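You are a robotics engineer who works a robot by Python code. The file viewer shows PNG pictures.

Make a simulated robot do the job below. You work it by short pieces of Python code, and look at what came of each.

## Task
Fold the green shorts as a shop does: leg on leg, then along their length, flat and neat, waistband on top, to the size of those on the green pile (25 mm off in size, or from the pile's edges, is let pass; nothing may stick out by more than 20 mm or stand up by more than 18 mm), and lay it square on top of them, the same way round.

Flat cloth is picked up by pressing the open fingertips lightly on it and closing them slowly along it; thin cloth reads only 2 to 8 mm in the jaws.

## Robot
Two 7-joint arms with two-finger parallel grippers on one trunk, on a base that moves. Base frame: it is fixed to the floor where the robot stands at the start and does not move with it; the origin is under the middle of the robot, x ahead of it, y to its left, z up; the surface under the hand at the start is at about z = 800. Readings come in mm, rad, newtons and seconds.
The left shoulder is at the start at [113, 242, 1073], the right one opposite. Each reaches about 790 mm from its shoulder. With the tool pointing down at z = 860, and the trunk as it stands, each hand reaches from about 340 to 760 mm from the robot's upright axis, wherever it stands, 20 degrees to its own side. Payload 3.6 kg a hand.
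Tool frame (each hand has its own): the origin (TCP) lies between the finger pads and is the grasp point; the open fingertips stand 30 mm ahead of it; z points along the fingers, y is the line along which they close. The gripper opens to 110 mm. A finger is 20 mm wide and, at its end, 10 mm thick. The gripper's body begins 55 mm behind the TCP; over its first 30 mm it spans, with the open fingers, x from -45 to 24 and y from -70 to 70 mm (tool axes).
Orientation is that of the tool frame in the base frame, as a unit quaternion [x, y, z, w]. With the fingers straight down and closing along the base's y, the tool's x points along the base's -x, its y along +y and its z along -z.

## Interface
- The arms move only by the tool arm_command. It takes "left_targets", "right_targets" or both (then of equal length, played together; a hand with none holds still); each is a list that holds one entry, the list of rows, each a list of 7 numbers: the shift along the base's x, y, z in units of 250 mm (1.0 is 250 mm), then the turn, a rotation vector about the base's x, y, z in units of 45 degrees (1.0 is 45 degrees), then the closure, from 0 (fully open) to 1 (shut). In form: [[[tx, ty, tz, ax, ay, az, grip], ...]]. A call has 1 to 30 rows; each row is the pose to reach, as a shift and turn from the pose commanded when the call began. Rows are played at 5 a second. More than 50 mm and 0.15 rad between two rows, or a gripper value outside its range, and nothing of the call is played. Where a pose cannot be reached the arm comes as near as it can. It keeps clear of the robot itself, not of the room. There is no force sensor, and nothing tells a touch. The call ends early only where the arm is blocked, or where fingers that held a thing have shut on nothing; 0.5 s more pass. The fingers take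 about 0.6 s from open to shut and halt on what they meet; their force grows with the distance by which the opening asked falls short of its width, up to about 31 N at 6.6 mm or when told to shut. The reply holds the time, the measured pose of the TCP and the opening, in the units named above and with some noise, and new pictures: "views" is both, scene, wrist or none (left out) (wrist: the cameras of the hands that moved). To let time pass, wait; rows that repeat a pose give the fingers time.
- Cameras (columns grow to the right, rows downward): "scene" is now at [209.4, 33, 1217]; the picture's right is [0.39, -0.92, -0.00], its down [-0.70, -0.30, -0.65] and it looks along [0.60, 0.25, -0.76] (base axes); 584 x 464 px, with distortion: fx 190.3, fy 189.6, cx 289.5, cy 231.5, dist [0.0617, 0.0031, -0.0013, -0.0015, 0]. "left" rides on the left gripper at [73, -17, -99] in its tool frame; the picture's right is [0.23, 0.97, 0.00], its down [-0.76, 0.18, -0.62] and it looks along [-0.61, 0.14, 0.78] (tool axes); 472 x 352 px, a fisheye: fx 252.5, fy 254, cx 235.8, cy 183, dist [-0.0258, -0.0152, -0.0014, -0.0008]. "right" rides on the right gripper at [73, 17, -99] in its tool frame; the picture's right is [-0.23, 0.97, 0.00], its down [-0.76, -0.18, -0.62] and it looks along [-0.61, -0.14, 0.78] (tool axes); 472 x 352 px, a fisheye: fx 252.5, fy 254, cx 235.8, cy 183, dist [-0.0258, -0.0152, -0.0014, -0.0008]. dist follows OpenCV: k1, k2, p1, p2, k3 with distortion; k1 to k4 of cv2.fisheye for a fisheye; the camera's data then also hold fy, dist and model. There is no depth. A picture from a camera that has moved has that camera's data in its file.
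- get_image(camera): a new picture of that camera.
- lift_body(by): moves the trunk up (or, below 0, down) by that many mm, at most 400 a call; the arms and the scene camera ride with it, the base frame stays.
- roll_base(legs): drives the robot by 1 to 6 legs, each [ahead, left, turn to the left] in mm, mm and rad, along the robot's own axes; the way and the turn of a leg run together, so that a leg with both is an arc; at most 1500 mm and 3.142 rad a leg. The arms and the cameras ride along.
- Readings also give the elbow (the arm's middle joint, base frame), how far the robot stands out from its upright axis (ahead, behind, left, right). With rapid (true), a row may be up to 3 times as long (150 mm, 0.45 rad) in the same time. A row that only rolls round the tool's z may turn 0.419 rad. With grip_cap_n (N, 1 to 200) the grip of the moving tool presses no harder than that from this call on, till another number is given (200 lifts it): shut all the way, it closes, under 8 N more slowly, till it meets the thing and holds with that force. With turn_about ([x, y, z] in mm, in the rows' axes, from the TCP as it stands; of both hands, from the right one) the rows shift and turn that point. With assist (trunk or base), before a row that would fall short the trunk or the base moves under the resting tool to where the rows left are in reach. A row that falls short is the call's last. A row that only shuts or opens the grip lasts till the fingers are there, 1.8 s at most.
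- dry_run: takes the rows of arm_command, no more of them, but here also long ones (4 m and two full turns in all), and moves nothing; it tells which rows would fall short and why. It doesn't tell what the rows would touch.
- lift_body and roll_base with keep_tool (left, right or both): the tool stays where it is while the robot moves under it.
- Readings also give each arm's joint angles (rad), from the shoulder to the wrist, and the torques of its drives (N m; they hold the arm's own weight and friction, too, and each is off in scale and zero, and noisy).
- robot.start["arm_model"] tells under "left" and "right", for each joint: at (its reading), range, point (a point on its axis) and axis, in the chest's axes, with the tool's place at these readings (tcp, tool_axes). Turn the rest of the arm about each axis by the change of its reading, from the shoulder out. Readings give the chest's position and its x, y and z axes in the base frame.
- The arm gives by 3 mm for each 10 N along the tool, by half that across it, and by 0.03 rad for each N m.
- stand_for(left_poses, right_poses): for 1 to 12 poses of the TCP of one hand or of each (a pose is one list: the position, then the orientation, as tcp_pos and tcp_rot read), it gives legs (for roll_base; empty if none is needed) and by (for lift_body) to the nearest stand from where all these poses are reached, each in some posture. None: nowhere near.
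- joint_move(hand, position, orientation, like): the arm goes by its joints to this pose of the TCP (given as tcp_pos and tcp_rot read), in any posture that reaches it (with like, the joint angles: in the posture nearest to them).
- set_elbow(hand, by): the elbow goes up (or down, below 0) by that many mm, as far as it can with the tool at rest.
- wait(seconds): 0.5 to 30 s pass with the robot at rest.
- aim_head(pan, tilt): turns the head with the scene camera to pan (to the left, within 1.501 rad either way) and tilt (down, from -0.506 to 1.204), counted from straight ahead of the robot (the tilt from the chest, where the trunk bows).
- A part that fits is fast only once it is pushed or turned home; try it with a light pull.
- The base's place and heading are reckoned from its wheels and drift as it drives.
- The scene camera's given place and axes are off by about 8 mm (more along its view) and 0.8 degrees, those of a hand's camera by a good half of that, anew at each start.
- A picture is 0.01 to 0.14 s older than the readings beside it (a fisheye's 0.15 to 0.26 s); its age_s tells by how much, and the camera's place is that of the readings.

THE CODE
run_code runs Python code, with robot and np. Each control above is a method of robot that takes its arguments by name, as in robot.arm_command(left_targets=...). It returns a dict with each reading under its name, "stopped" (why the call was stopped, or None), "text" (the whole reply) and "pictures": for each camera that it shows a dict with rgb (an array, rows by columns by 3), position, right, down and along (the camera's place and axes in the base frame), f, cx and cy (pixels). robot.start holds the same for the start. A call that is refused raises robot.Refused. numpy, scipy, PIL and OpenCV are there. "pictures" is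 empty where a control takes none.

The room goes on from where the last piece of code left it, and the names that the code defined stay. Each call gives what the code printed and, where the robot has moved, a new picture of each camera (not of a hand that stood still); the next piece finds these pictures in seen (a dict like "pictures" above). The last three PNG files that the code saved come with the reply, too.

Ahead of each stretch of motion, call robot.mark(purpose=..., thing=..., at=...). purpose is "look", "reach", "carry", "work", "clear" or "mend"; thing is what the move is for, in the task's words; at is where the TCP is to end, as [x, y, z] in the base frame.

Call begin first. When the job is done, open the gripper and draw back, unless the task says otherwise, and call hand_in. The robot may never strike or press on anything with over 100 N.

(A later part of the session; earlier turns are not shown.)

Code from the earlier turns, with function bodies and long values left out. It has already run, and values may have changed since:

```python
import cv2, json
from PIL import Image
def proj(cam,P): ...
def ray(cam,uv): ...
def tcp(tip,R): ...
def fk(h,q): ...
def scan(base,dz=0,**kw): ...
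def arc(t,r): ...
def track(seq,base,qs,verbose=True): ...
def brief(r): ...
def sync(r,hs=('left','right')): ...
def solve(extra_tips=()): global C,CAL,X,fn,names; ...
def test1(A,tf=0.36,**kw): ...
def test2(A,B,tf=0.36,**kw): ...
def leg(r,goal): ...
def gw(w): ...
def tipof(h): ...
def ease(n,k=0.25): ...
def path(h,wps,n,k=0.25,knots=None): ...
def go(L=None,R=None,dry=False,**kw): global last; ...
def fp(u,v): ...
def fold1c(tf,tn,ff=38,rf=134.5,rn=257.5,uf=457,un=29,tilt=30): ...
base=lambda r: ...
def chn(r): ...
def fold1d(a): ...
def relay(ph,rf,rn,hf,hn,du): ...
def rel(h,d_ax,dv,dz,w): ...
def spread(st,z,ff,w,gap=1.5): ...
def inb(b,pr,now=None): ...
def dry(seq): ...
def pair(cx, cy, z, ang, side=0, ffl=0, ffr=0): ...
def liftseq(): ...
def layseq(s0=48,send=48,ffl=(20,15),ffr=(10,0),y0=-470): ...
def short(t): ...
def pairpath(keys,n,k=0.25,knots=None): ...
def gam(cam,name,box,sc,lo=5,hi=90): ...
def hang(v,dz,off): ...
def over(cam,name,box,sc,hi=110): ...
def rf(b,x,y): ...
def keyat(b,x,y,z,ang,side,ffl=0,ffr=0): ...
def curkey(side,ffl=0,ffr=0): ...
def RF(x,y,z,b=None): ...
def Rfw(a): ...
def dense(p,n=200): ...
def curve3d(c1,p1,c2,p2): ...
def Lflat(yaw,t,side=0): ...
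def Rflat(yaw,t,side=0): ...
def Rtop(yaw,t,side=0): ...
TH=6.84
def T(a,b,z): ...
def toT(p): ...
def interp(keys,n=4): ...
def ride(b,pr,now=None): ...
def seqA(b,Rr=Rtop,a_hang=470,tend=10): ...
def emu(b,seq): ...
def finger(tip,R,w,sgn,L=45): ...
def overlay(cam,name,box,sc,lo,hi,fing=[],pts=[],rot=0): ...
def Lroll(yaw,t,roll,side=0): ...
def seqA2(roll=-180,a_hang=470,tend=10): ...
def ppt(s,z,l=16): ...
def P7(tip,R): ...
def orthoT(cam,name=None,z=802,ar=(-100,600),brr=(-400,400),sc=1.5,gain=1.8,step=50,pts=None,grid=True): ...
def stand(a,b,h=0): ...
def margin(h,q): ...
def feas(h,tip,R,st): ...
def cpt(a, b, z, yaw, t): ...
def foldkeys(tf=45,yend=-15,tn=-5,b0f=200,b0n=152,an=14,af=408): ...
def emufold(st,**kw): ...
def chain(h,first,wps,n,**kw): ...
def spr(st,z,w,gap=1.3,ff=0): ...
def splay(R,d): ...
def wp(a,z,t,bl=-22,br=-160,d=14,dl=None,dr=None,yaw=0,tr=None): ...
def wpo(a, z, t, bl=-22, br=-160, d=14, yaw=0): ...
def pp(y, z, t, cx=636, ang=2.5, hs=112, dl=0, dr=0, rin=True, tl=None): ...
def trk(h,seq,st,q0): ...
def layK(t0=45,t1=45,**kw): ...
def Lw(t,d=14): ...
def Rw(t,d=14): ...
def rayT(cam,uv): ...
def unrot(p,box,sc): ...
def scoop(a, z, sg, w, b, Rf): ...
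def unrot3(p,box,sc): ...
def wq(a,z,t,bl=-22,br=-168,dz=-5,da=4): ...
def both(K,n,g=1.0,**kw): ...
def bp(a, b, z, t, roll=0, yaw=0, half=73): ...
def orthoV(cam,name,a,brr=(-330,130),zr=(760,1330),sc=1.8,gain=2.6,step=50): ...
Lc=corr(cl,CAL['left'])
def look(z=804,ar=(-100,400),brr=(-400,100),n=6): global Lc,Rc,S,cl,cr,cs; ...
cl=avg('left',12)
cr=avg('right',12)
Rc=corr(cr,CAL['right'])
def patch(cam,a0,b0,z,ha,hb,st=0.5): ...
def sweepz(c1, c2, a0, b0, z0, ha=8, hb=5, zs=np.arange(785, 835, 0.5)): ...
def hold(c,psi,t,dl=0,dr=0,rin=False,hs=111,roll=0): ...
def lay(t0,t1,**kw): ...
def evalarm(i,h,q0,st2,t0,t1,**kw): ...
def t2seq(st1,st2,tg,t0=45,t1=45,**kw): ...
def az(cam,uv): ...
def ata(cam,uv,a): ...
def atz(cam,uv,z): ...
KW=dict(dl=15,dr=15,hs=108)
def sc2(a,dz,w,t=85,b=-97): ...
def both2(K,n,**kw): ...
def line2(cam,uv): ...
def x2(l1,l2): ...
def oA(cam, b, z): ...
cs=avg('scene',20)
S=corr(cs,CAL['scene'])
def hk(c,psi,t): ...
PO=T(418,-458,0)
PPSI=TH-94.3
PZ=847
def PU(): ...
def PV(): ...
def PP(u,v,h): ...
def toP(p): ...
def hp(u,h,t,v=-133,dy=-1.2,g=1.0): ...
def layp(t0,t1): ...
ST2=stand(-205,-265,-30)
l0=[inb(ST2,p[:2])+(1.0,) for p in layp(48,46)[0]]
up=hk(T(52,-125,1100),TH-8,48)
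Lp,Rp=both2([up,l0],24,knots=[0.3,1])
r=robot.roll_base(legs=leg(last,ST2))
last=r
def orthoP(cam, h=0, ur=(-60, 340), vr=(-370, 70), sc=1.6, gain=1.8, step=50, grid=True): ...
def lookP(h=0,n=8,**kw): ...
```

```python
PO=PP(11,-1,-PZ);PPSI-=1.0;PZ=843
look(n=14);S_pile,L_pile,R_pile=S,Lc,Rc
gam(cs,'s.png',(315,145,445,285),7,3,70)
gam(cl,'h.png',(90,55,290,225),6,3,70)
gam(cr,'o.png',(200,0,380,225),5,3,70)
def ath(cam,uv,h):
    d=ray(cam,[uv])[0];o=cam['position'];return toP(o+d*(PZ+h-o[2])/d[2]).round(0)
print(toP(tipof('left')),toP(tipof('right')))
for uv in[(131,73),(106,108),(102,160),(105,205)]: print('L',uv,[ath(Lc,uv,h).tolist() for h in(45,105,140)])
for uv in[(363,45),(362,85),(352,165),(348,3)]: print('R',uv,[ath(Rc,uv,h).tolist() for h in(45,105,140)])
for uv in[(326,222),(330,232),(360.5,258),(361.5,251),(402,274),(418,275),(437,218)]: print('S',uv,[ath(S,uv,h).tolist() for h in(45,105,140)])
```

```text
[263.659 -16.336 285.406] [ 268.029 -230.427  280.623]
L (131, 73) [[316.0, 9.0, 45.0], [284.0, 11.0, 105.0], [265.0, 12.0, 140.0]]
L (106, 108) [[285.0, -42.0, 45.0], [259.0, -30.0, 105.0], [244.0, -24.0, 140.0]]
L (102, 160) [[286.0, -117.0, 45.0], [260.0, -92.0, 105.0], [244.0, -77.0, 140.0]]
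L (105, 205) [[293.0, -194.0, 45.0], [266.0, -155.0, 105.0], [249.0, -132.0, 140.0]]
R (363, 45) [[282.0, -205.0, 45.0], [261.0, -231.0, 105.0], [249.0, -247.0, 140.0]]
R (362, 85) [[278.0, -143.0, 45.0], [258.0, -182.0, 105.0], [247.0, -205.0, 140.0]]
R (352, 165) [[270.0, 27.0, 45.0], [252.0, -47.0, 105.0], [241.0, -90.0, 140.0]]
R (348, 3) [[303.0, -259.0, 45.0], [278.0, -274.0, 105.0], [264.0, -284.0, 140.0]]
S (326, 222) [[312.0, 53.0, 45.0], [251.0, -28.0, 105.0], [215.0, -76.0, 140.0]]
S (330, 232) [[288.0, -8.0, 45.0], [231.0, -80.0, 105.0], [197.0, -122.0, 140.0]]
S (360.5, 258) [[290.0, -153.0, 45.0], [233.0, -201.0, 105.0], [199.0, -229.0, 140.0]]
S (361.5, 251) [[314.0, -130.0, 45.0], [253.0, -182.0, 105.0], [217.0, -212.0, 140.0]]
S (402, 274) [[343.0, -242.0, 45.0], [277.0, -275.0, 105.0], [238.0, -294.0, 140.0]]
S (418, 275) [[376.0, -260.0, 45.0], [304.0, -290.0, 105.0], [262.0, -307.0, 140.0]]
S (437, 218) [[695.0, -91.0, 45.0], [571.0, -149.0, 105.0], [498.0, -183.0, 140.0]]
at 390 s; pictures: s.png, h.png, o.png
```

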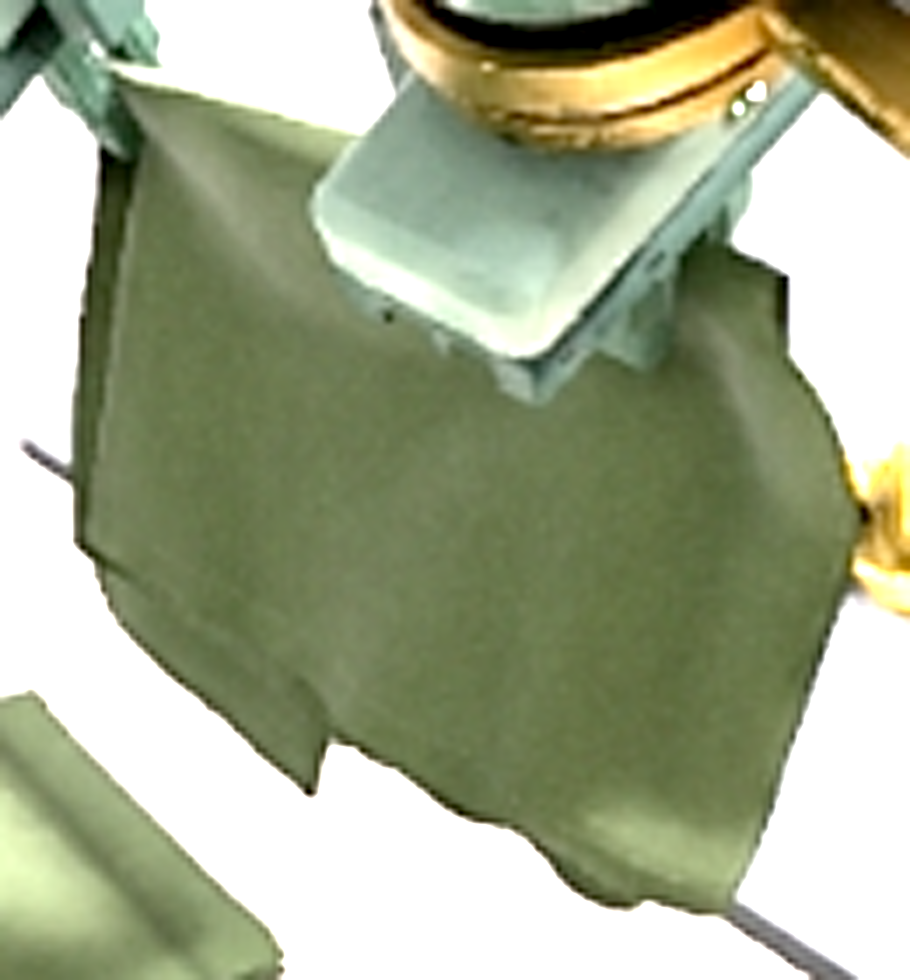

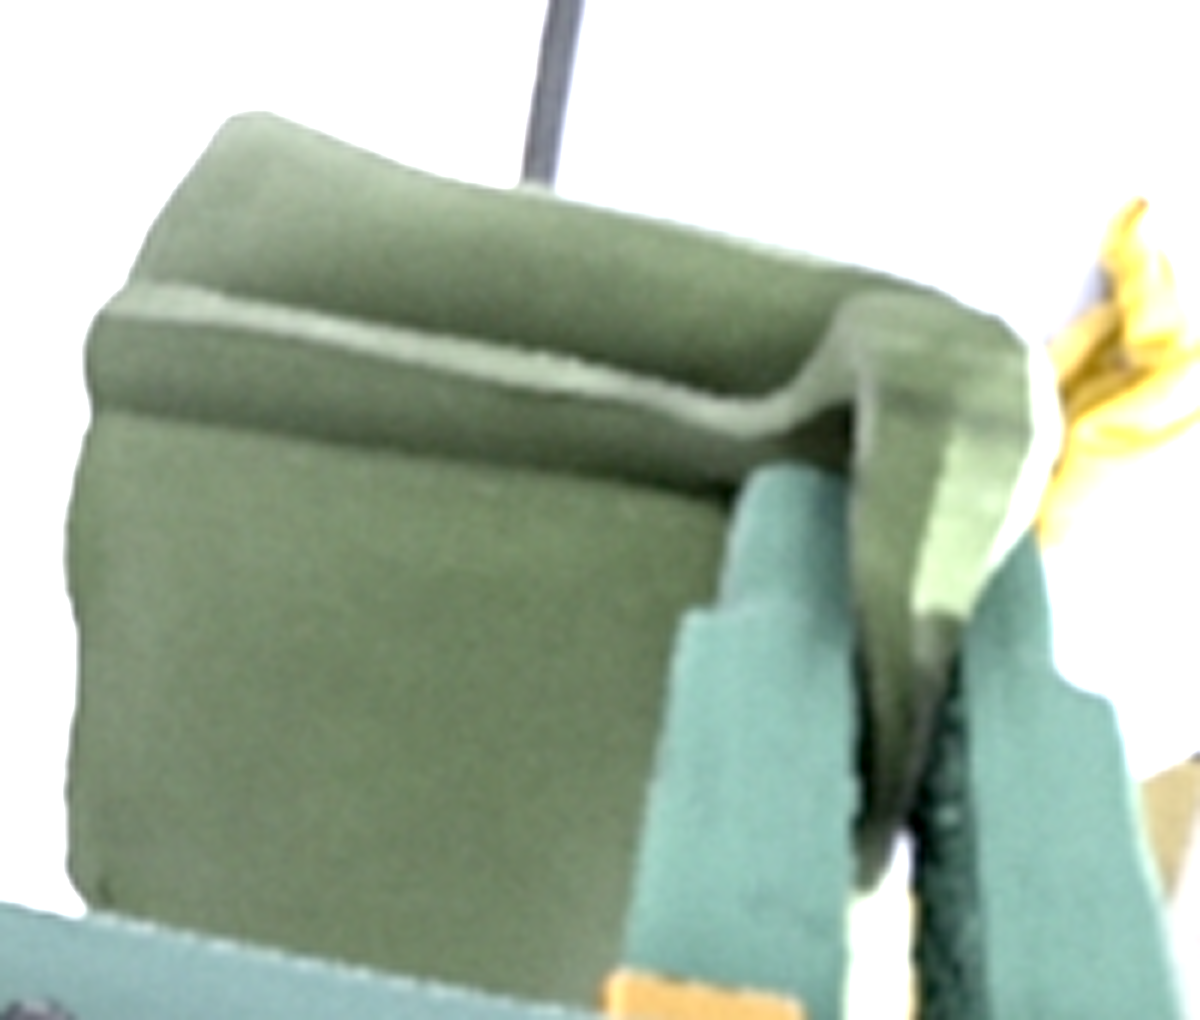

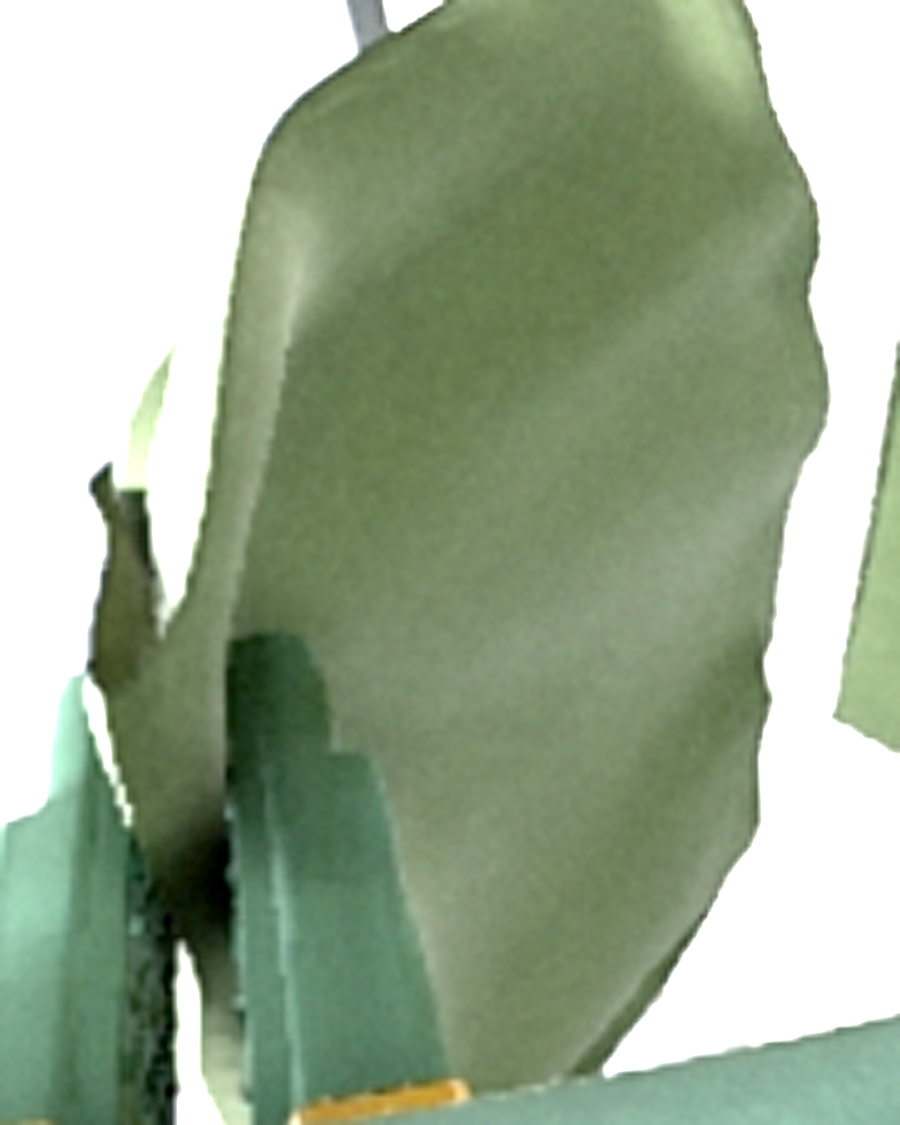

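```python
def hp(u,h,t,v=-134,dy=-1.0,g=1.0): return [p+(g,) for p in hold(PP(u,v,h),PPSI+dy,t,**KW)]
K1=[hp(270,245,48),hp(250,208,48),hp(222,180,48),hp(186,146,48),hp(135,104,47)]
K2=[hp(85,62,47),hp(52,32,46),hp(31,17,46),hp(-8,27,41),hp(-20,70,26)]
print(dry(K1+K2))
Lp,Rp=both2(K1,15,knots=[0.18,0.36,0.52,0.73,1])
if go(Lp,Rp,dry=True):
    robot.mark(purpose='carry',thing='folded green shorts onto the green pile',at=list(map(float,tcp(*K2[2][0][:2]))))
    r=go(Lp,Rp);lookP();brief(r)
```

```text
every row is in reach
left max step 20 mm 0.014 rad
right max step 20 mm 0.013 rad
every row is in reach
left err [-1.5  1.   0.5] rot err [-0.003  0.     0.003] w 8.0 tau [22.14, -0.02, 5.91, 3.74, -0.55, 0.54, -0.17]
right err [-0.4  0.7  0.2] rot err [-0.002  0.002 -0.002] w 8.0 tau [11.32, 2.43, 3.76, -2.15, 0.13, -0.51, 0.09]
stopped: None t 392.9 chest [216.0, -117.8, 1079.4]
tips [136.9 -26.  106.5] [ 133.1 -242.   101.5] cams [[-59.0, -443.0, 409.0], [19.0, 13.0, 193.0], [42.0, -345.0, 163.0]]
stopped: None t 392.9 base [129.1, -82.1, -0.385] chest [216.0, -117.8, 1079.4]
left [742.3, -331.4, 969.8] [0.908, 0.058, 0.122, 0.396] w 8.0 q [1.389, 0.257, -0.831, 1.538, 1.365, -1.503, -1.241] tau [22.14, -0.02, 5.91, 3.74, -0.55, 0.54, -0.17]
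right [527.4, -333.7, 964.5] [-0.056, 0.909, -0.396, 0.12] w 8.0 q [2.461, 0.012, -2.042, 2.028, 2.302, -2.087, 2.028] tau [11.32, 2.43, 3.76, -2.15, 0.13, -0.51, 0.09]
at 393 s; pictures: scene, right, left, s.png, h.png, o.png
```

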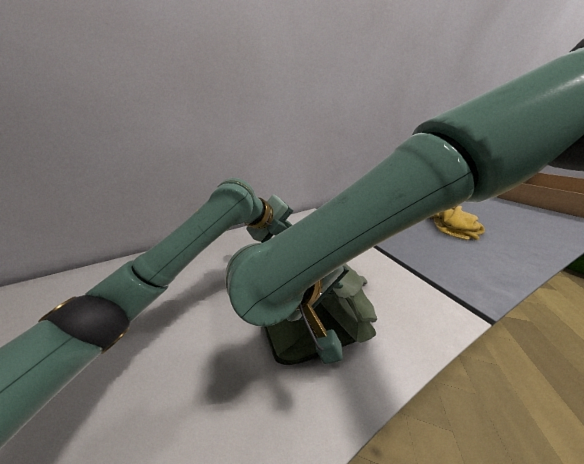

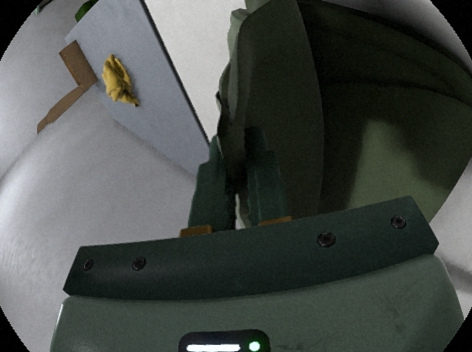

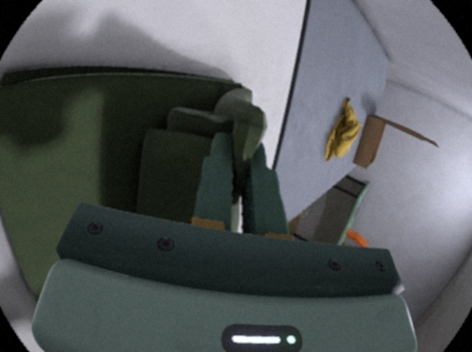

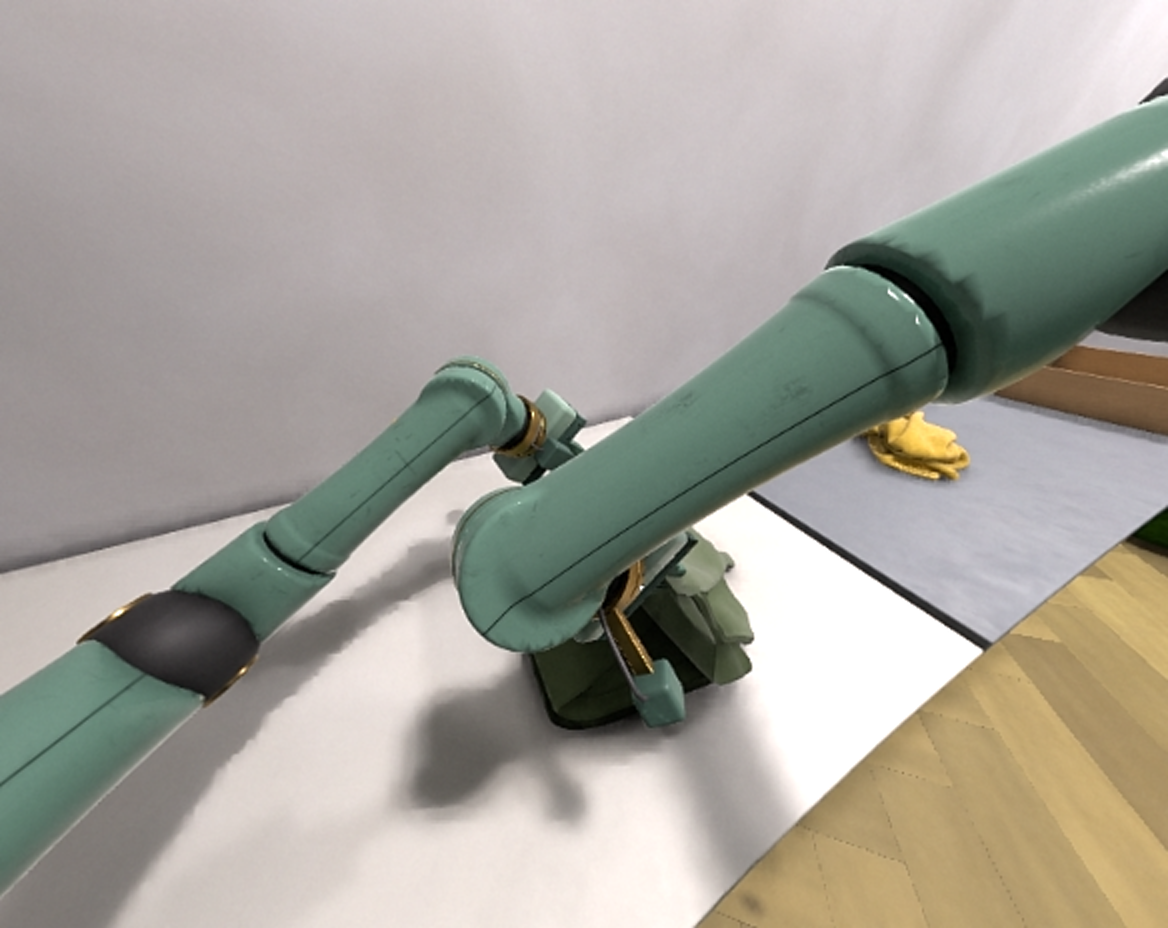

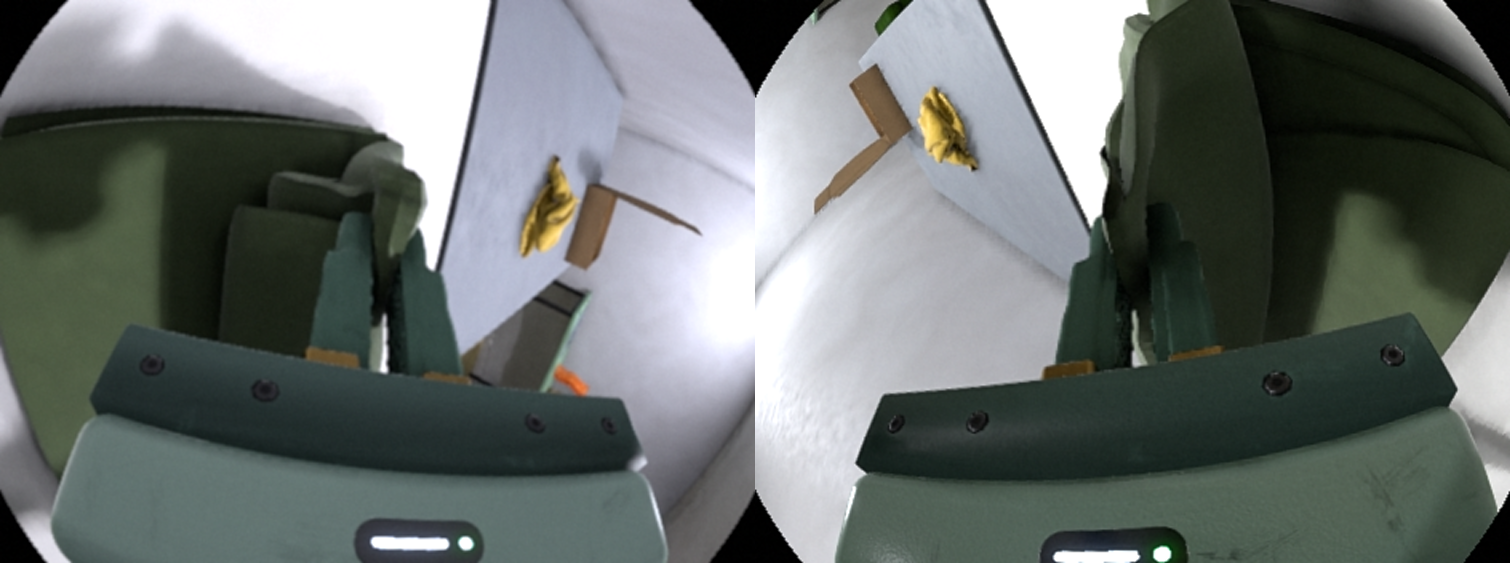

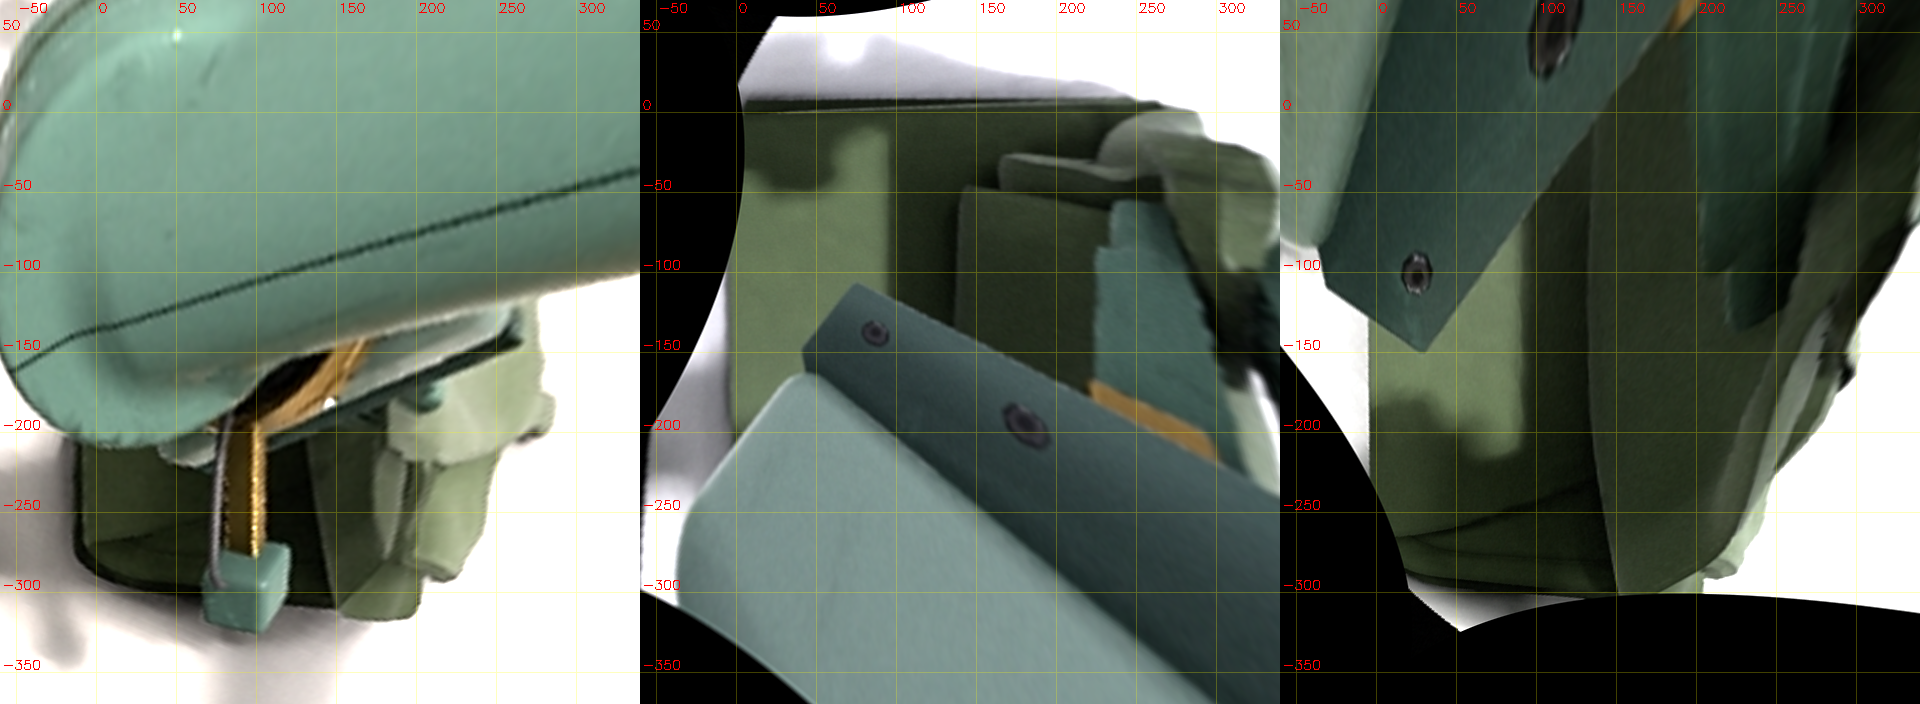

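```python
K1=[hp(85,62,47),hp(52,33,46),hp(30,19,46)]
Lp,Rp=both2(K1,10,knots=[0.48,0.81,1])
if go(Lp,Rp,dry=True):
    r=go(Lp,Rp);lookP(8,n=10);brief(r)
```

```text
left max step 17 mm 0.006 rad
right max step 17 mm 0.006 rad
every row is in reach
left err [-1.6 -0.4  2.4] rot err [-0.005 -0.     0.001] w 8.4 tau [15.62, 4.22, 4.87, 3.22, -0.54, -0.35, -0.23]
right err [-0.9  0.1  0.7] rot err [-0.005 -0.003 -0.   ] w 8.2 tau [9.31, 1.73, 4.27, -1.19, 0.42, 0.14, 0.1]
stopped: None t 395.5 chest [215.2, -118.1, 1079.8]
tips [ 31.9 -26.   21.5] [  28.1 -242.    16.5] cams [[-59.0, -443.0, 410.0], [-84.0, 13.0, 112.0], [-61.0, -345.0, 79.0]]
stopped: None t 395.5 base [129.1, -82.2, -0.385] chest [215.2, -118.1, 1079.8]
left [739.4, -228.2, 887.0] [0.911, 0.056, 0.122, 0.389] w 8.4 q [1.112, 0.559, -0.773, 1.805, 1.36, -1.37, -1.37] tau [15.62, 4.22, 4.87, 3.22, -0.54, -0.35, -0.23]
right [524.1, -229.7, 880.3] [-0.055, 0.911, -0.389, 0.123] w 8.2 q [2.236, -0.339, -2.047, 1.789, 2.318, -2.122, 2.232] tau [9.31, 1.73, 4.27, -1.19, 0.42, 0.14, 0.1]
at 396 s; pictures: scene, right, left, s.png, h.png, o.png
```

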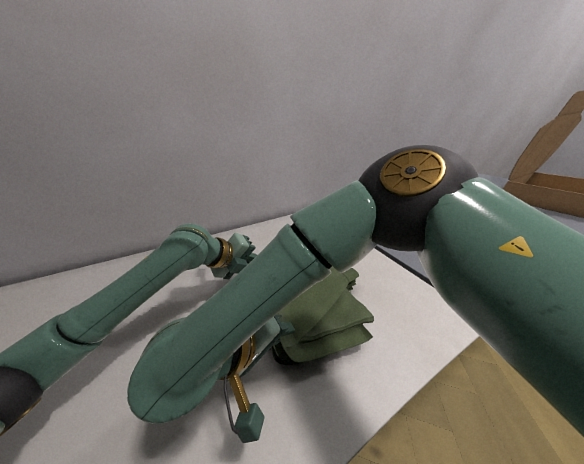

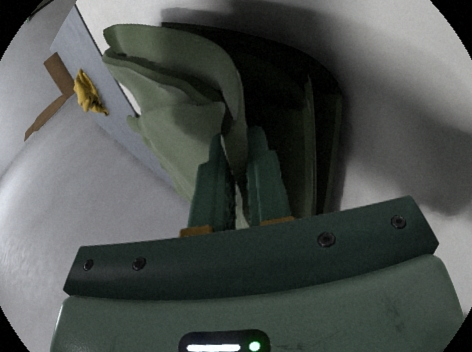

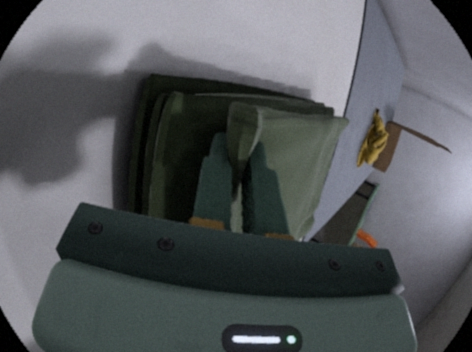

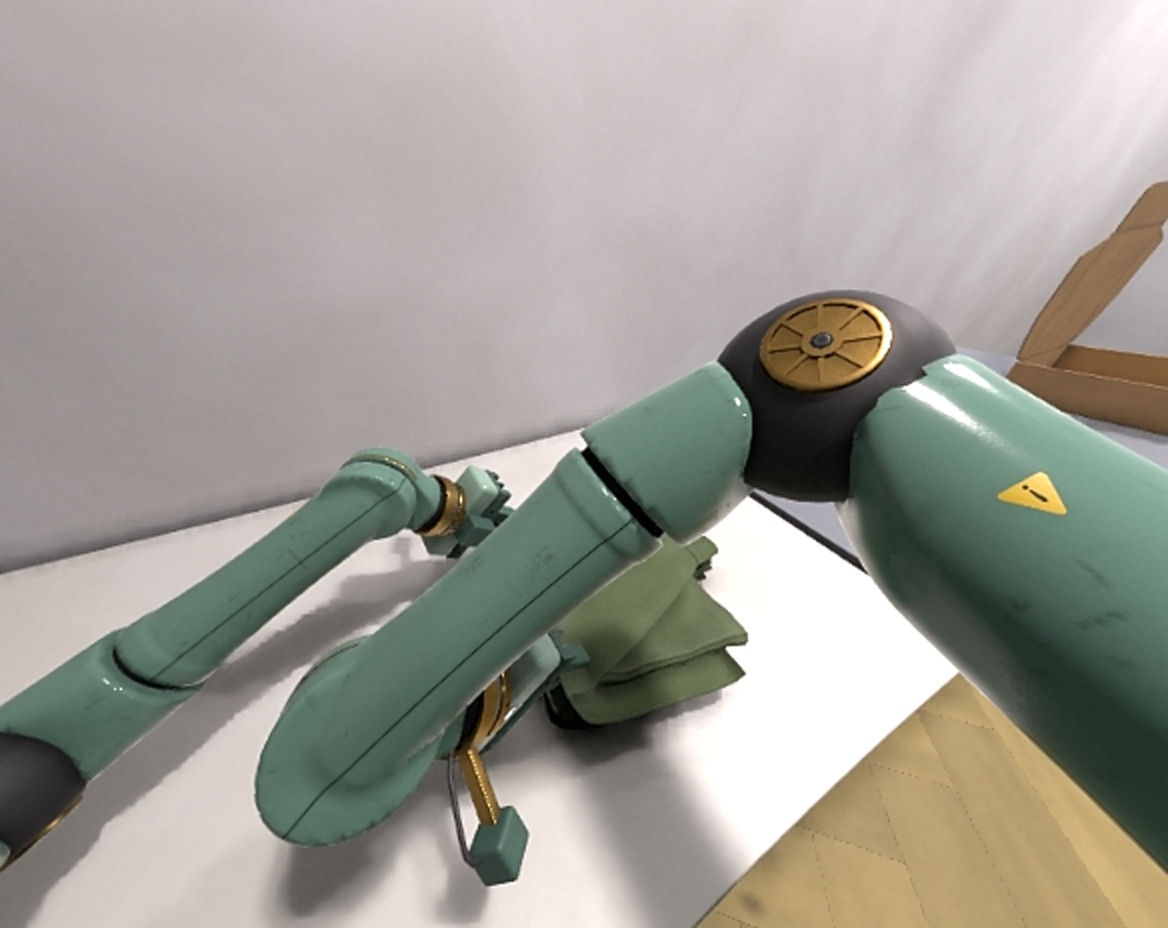

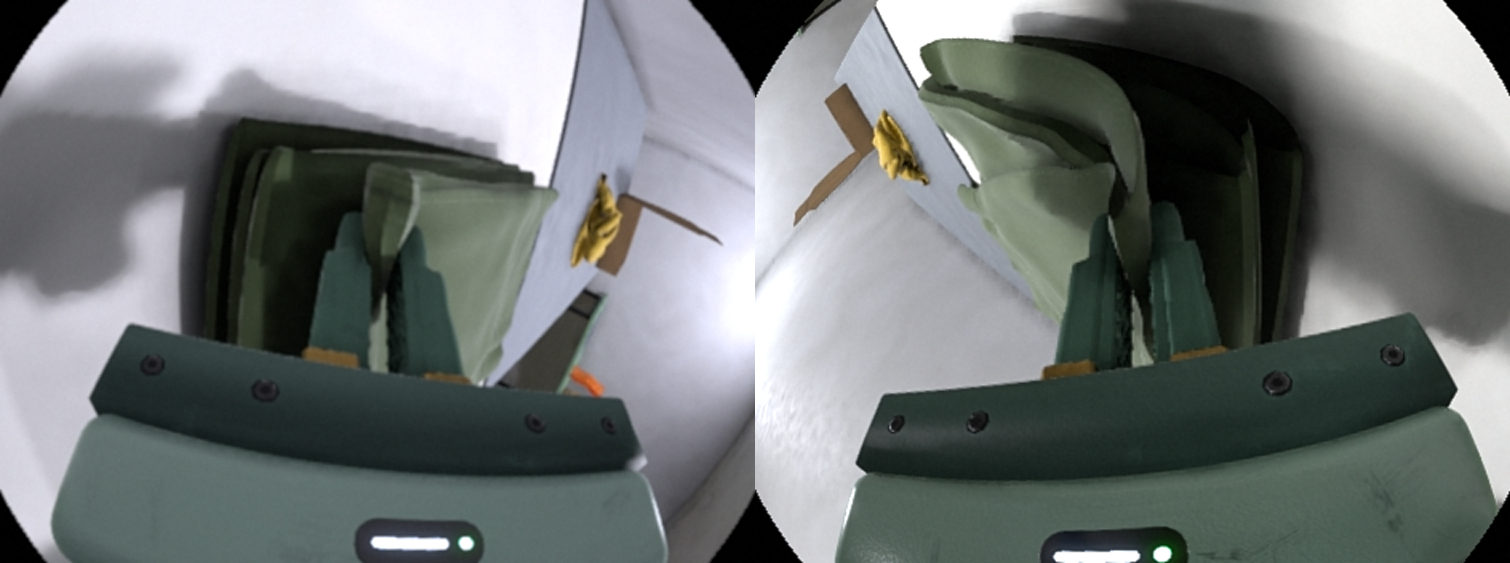

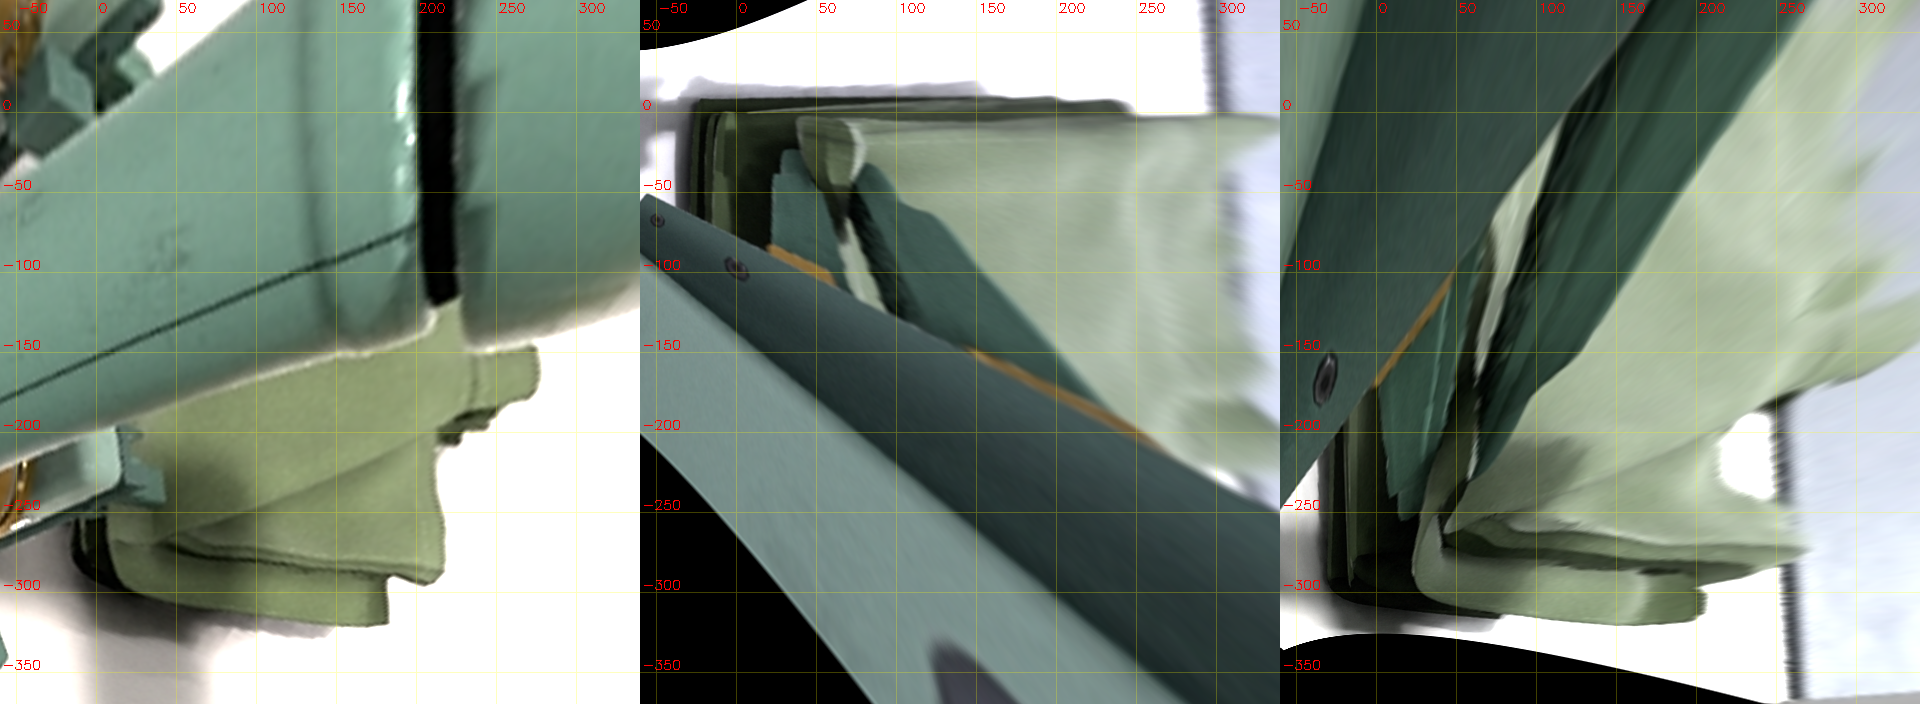

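```python
K1=[hp(27,25,46,v=-132),hp(25,30,46,v=-132,g=gw(22)),hp(8,32,44,v=-132,g=gw(26)),hp(-14,36,40,v=-132,g=gw(28)),hp(-24,48,34,v=-132,g=gw(28))]
Lp,Rp=both2(K1,13,knots=[0.12,0.32,0.56,0.8,1])
if go(Lp,Rp,dry=True):
    robot.mark(purpose='clear',thing='folded green shorts on the green pile',at=list(map(float,tcp(*K1[-1][0][:2]))))
    r=go(Lp,Rp);lookP(15,n=12);brief(r)
```

```text
left max step 9 mm 0.045 rad
right max step 9 mm 0.045 rad
every row is in reach
left err [-0.3  1.1  1. ] rot err [ 0.004 -0.001  0.004] w 29.1 tau [18.27, 1.64, 5.68, 2.83, -0.07, 0.3, -0.01]
right err [-0.9  1.3  0.7] rot err [-0.001  0.001  0.   ] w 28.7 tau [10.87, 3.39, 4.54, -1.95, -0.15, -0.6, 0.02]
stopped: None t 398.5 chest [216.0, -117.9, 1079.2]
tips [-22.1 -24.   50.5] [ -25.9 -240.    45.5] cams [[-59.0, -443.0, 409.0], [-118.0, 16.0, 163.0], [-101.0, -344.0, 126.0]]
stopped: None t 398.5 base [129.1, -82.1, -0.385] chest [216.0, -117.9, 1079.2]
left [741.3, -177.3, 918.5] [0.948, 0.044, 0.127, 0.287] w 29.1 q [1.286, 0.668, -0.843, 1.861, 1.597, -1.667, -1.222] tau [18.27, 1.64, 5.68, 2.83, -0.07, 0.3, -0.01]
right [524.7, -179.1, 913.2] [-0.043, 0.948, -0.29, 0.126] w 28.7 q [2.257, -0.307, -1.864, 1.752, 2.34, -2.077, 2.194] tau [10.87, 3.39, 4.54, -1.95, -0.15, -0.6, 0.02]
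at 399 s; pictures: scene, right, left, s.png, h.png, o.png
```

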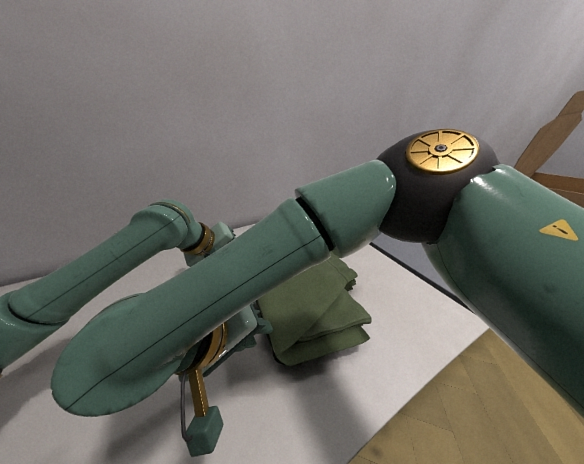

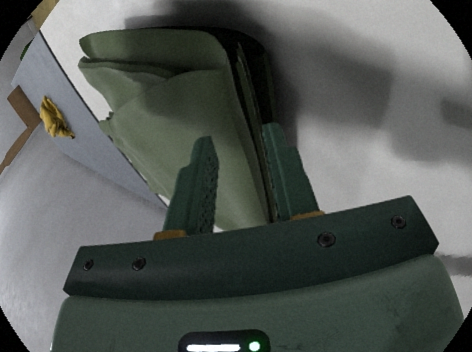

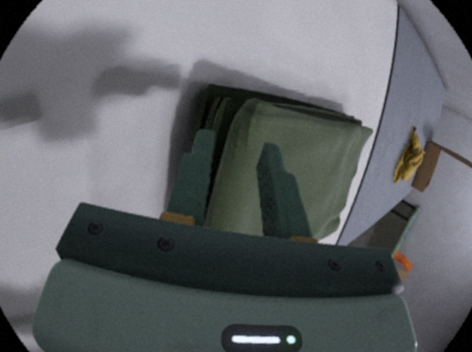

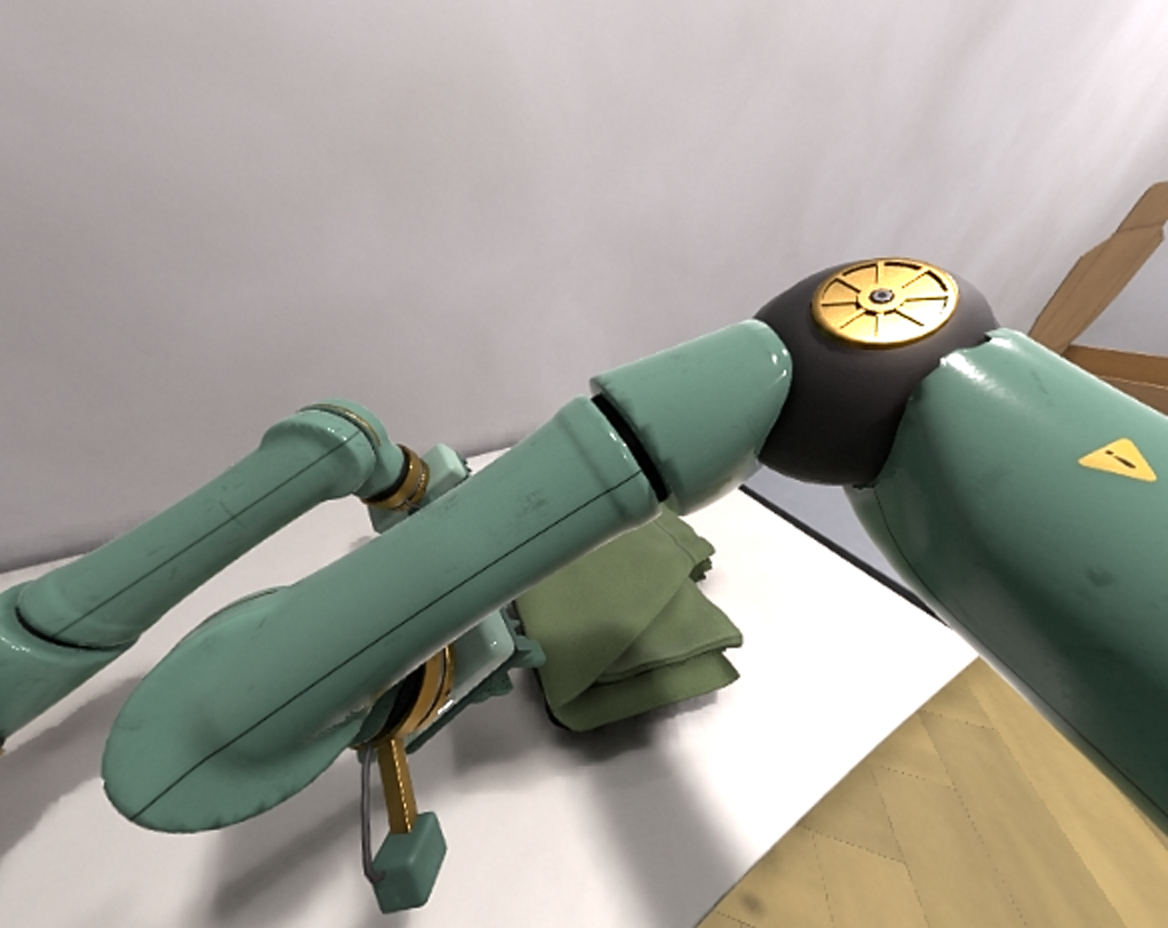

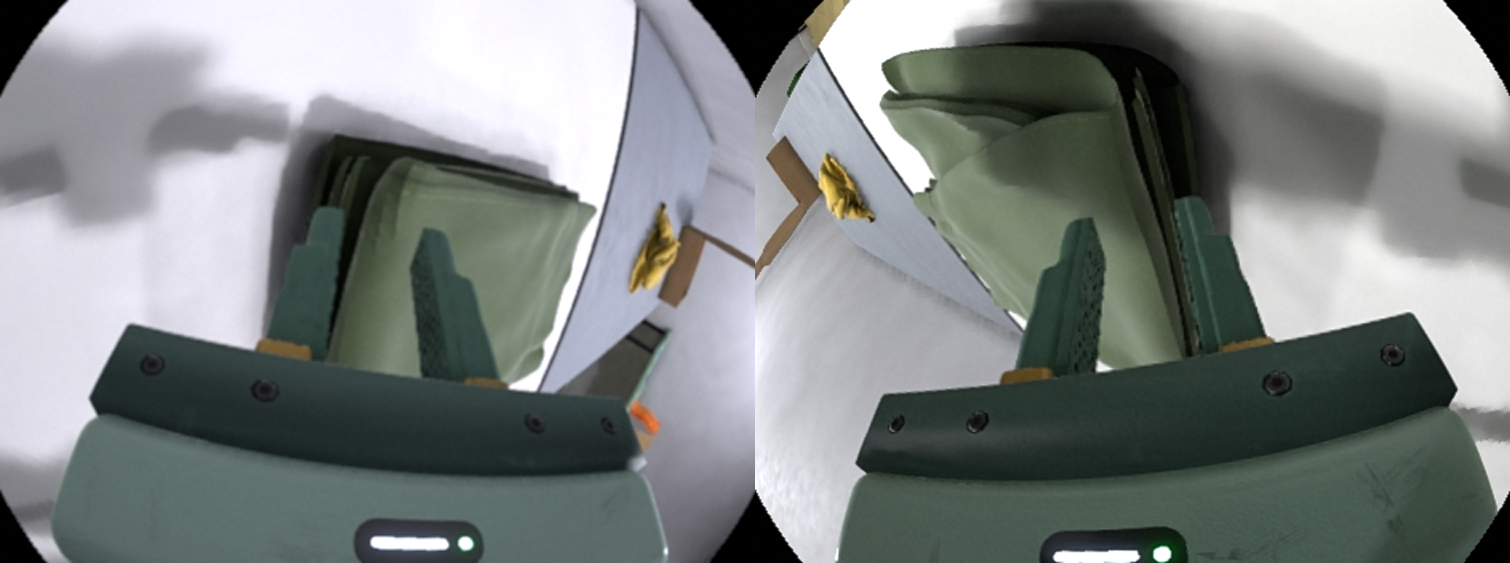

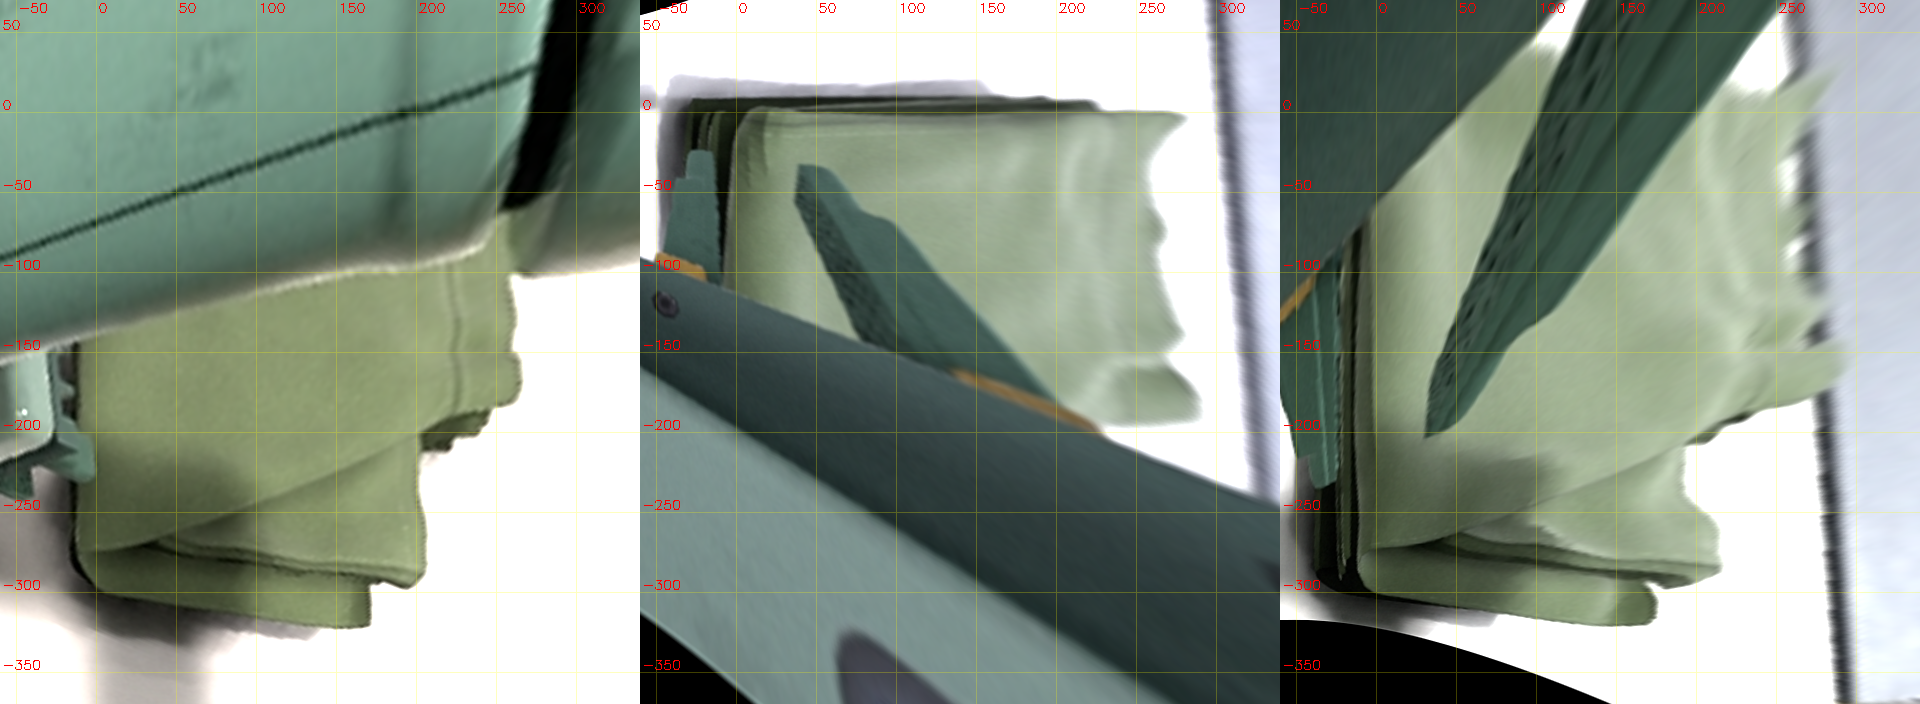

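```python
look(n=24);L_a,R_a,S_a=Lc,Rc,S
def big(c,box,sc,k,lo=3,hi=110,name=None):
    a=cv2.resize(c['f32'][box[1]:box[3],box[0]:box[2]],None,fx=sc,fy=sc,interpolation=cv2.INTER_CUBIC)
    im=np.ascontiguousarray(np.rot90((np.clip((a-lo)/(hi-lo),0,1)**0.7*255).astype(np.uint8),k))
    if name: Image.fromarray(im).save(name)
    return im
big(cl,(180,70,390,250),6,1,name='s.png');big(cr,(65,15,305,240),5,-1,name='h.png');big(cs,(250,240,385,380),7,0,name='o.png');
```

```text
at 399 s; pictures: s.png, h.png, o.png
```

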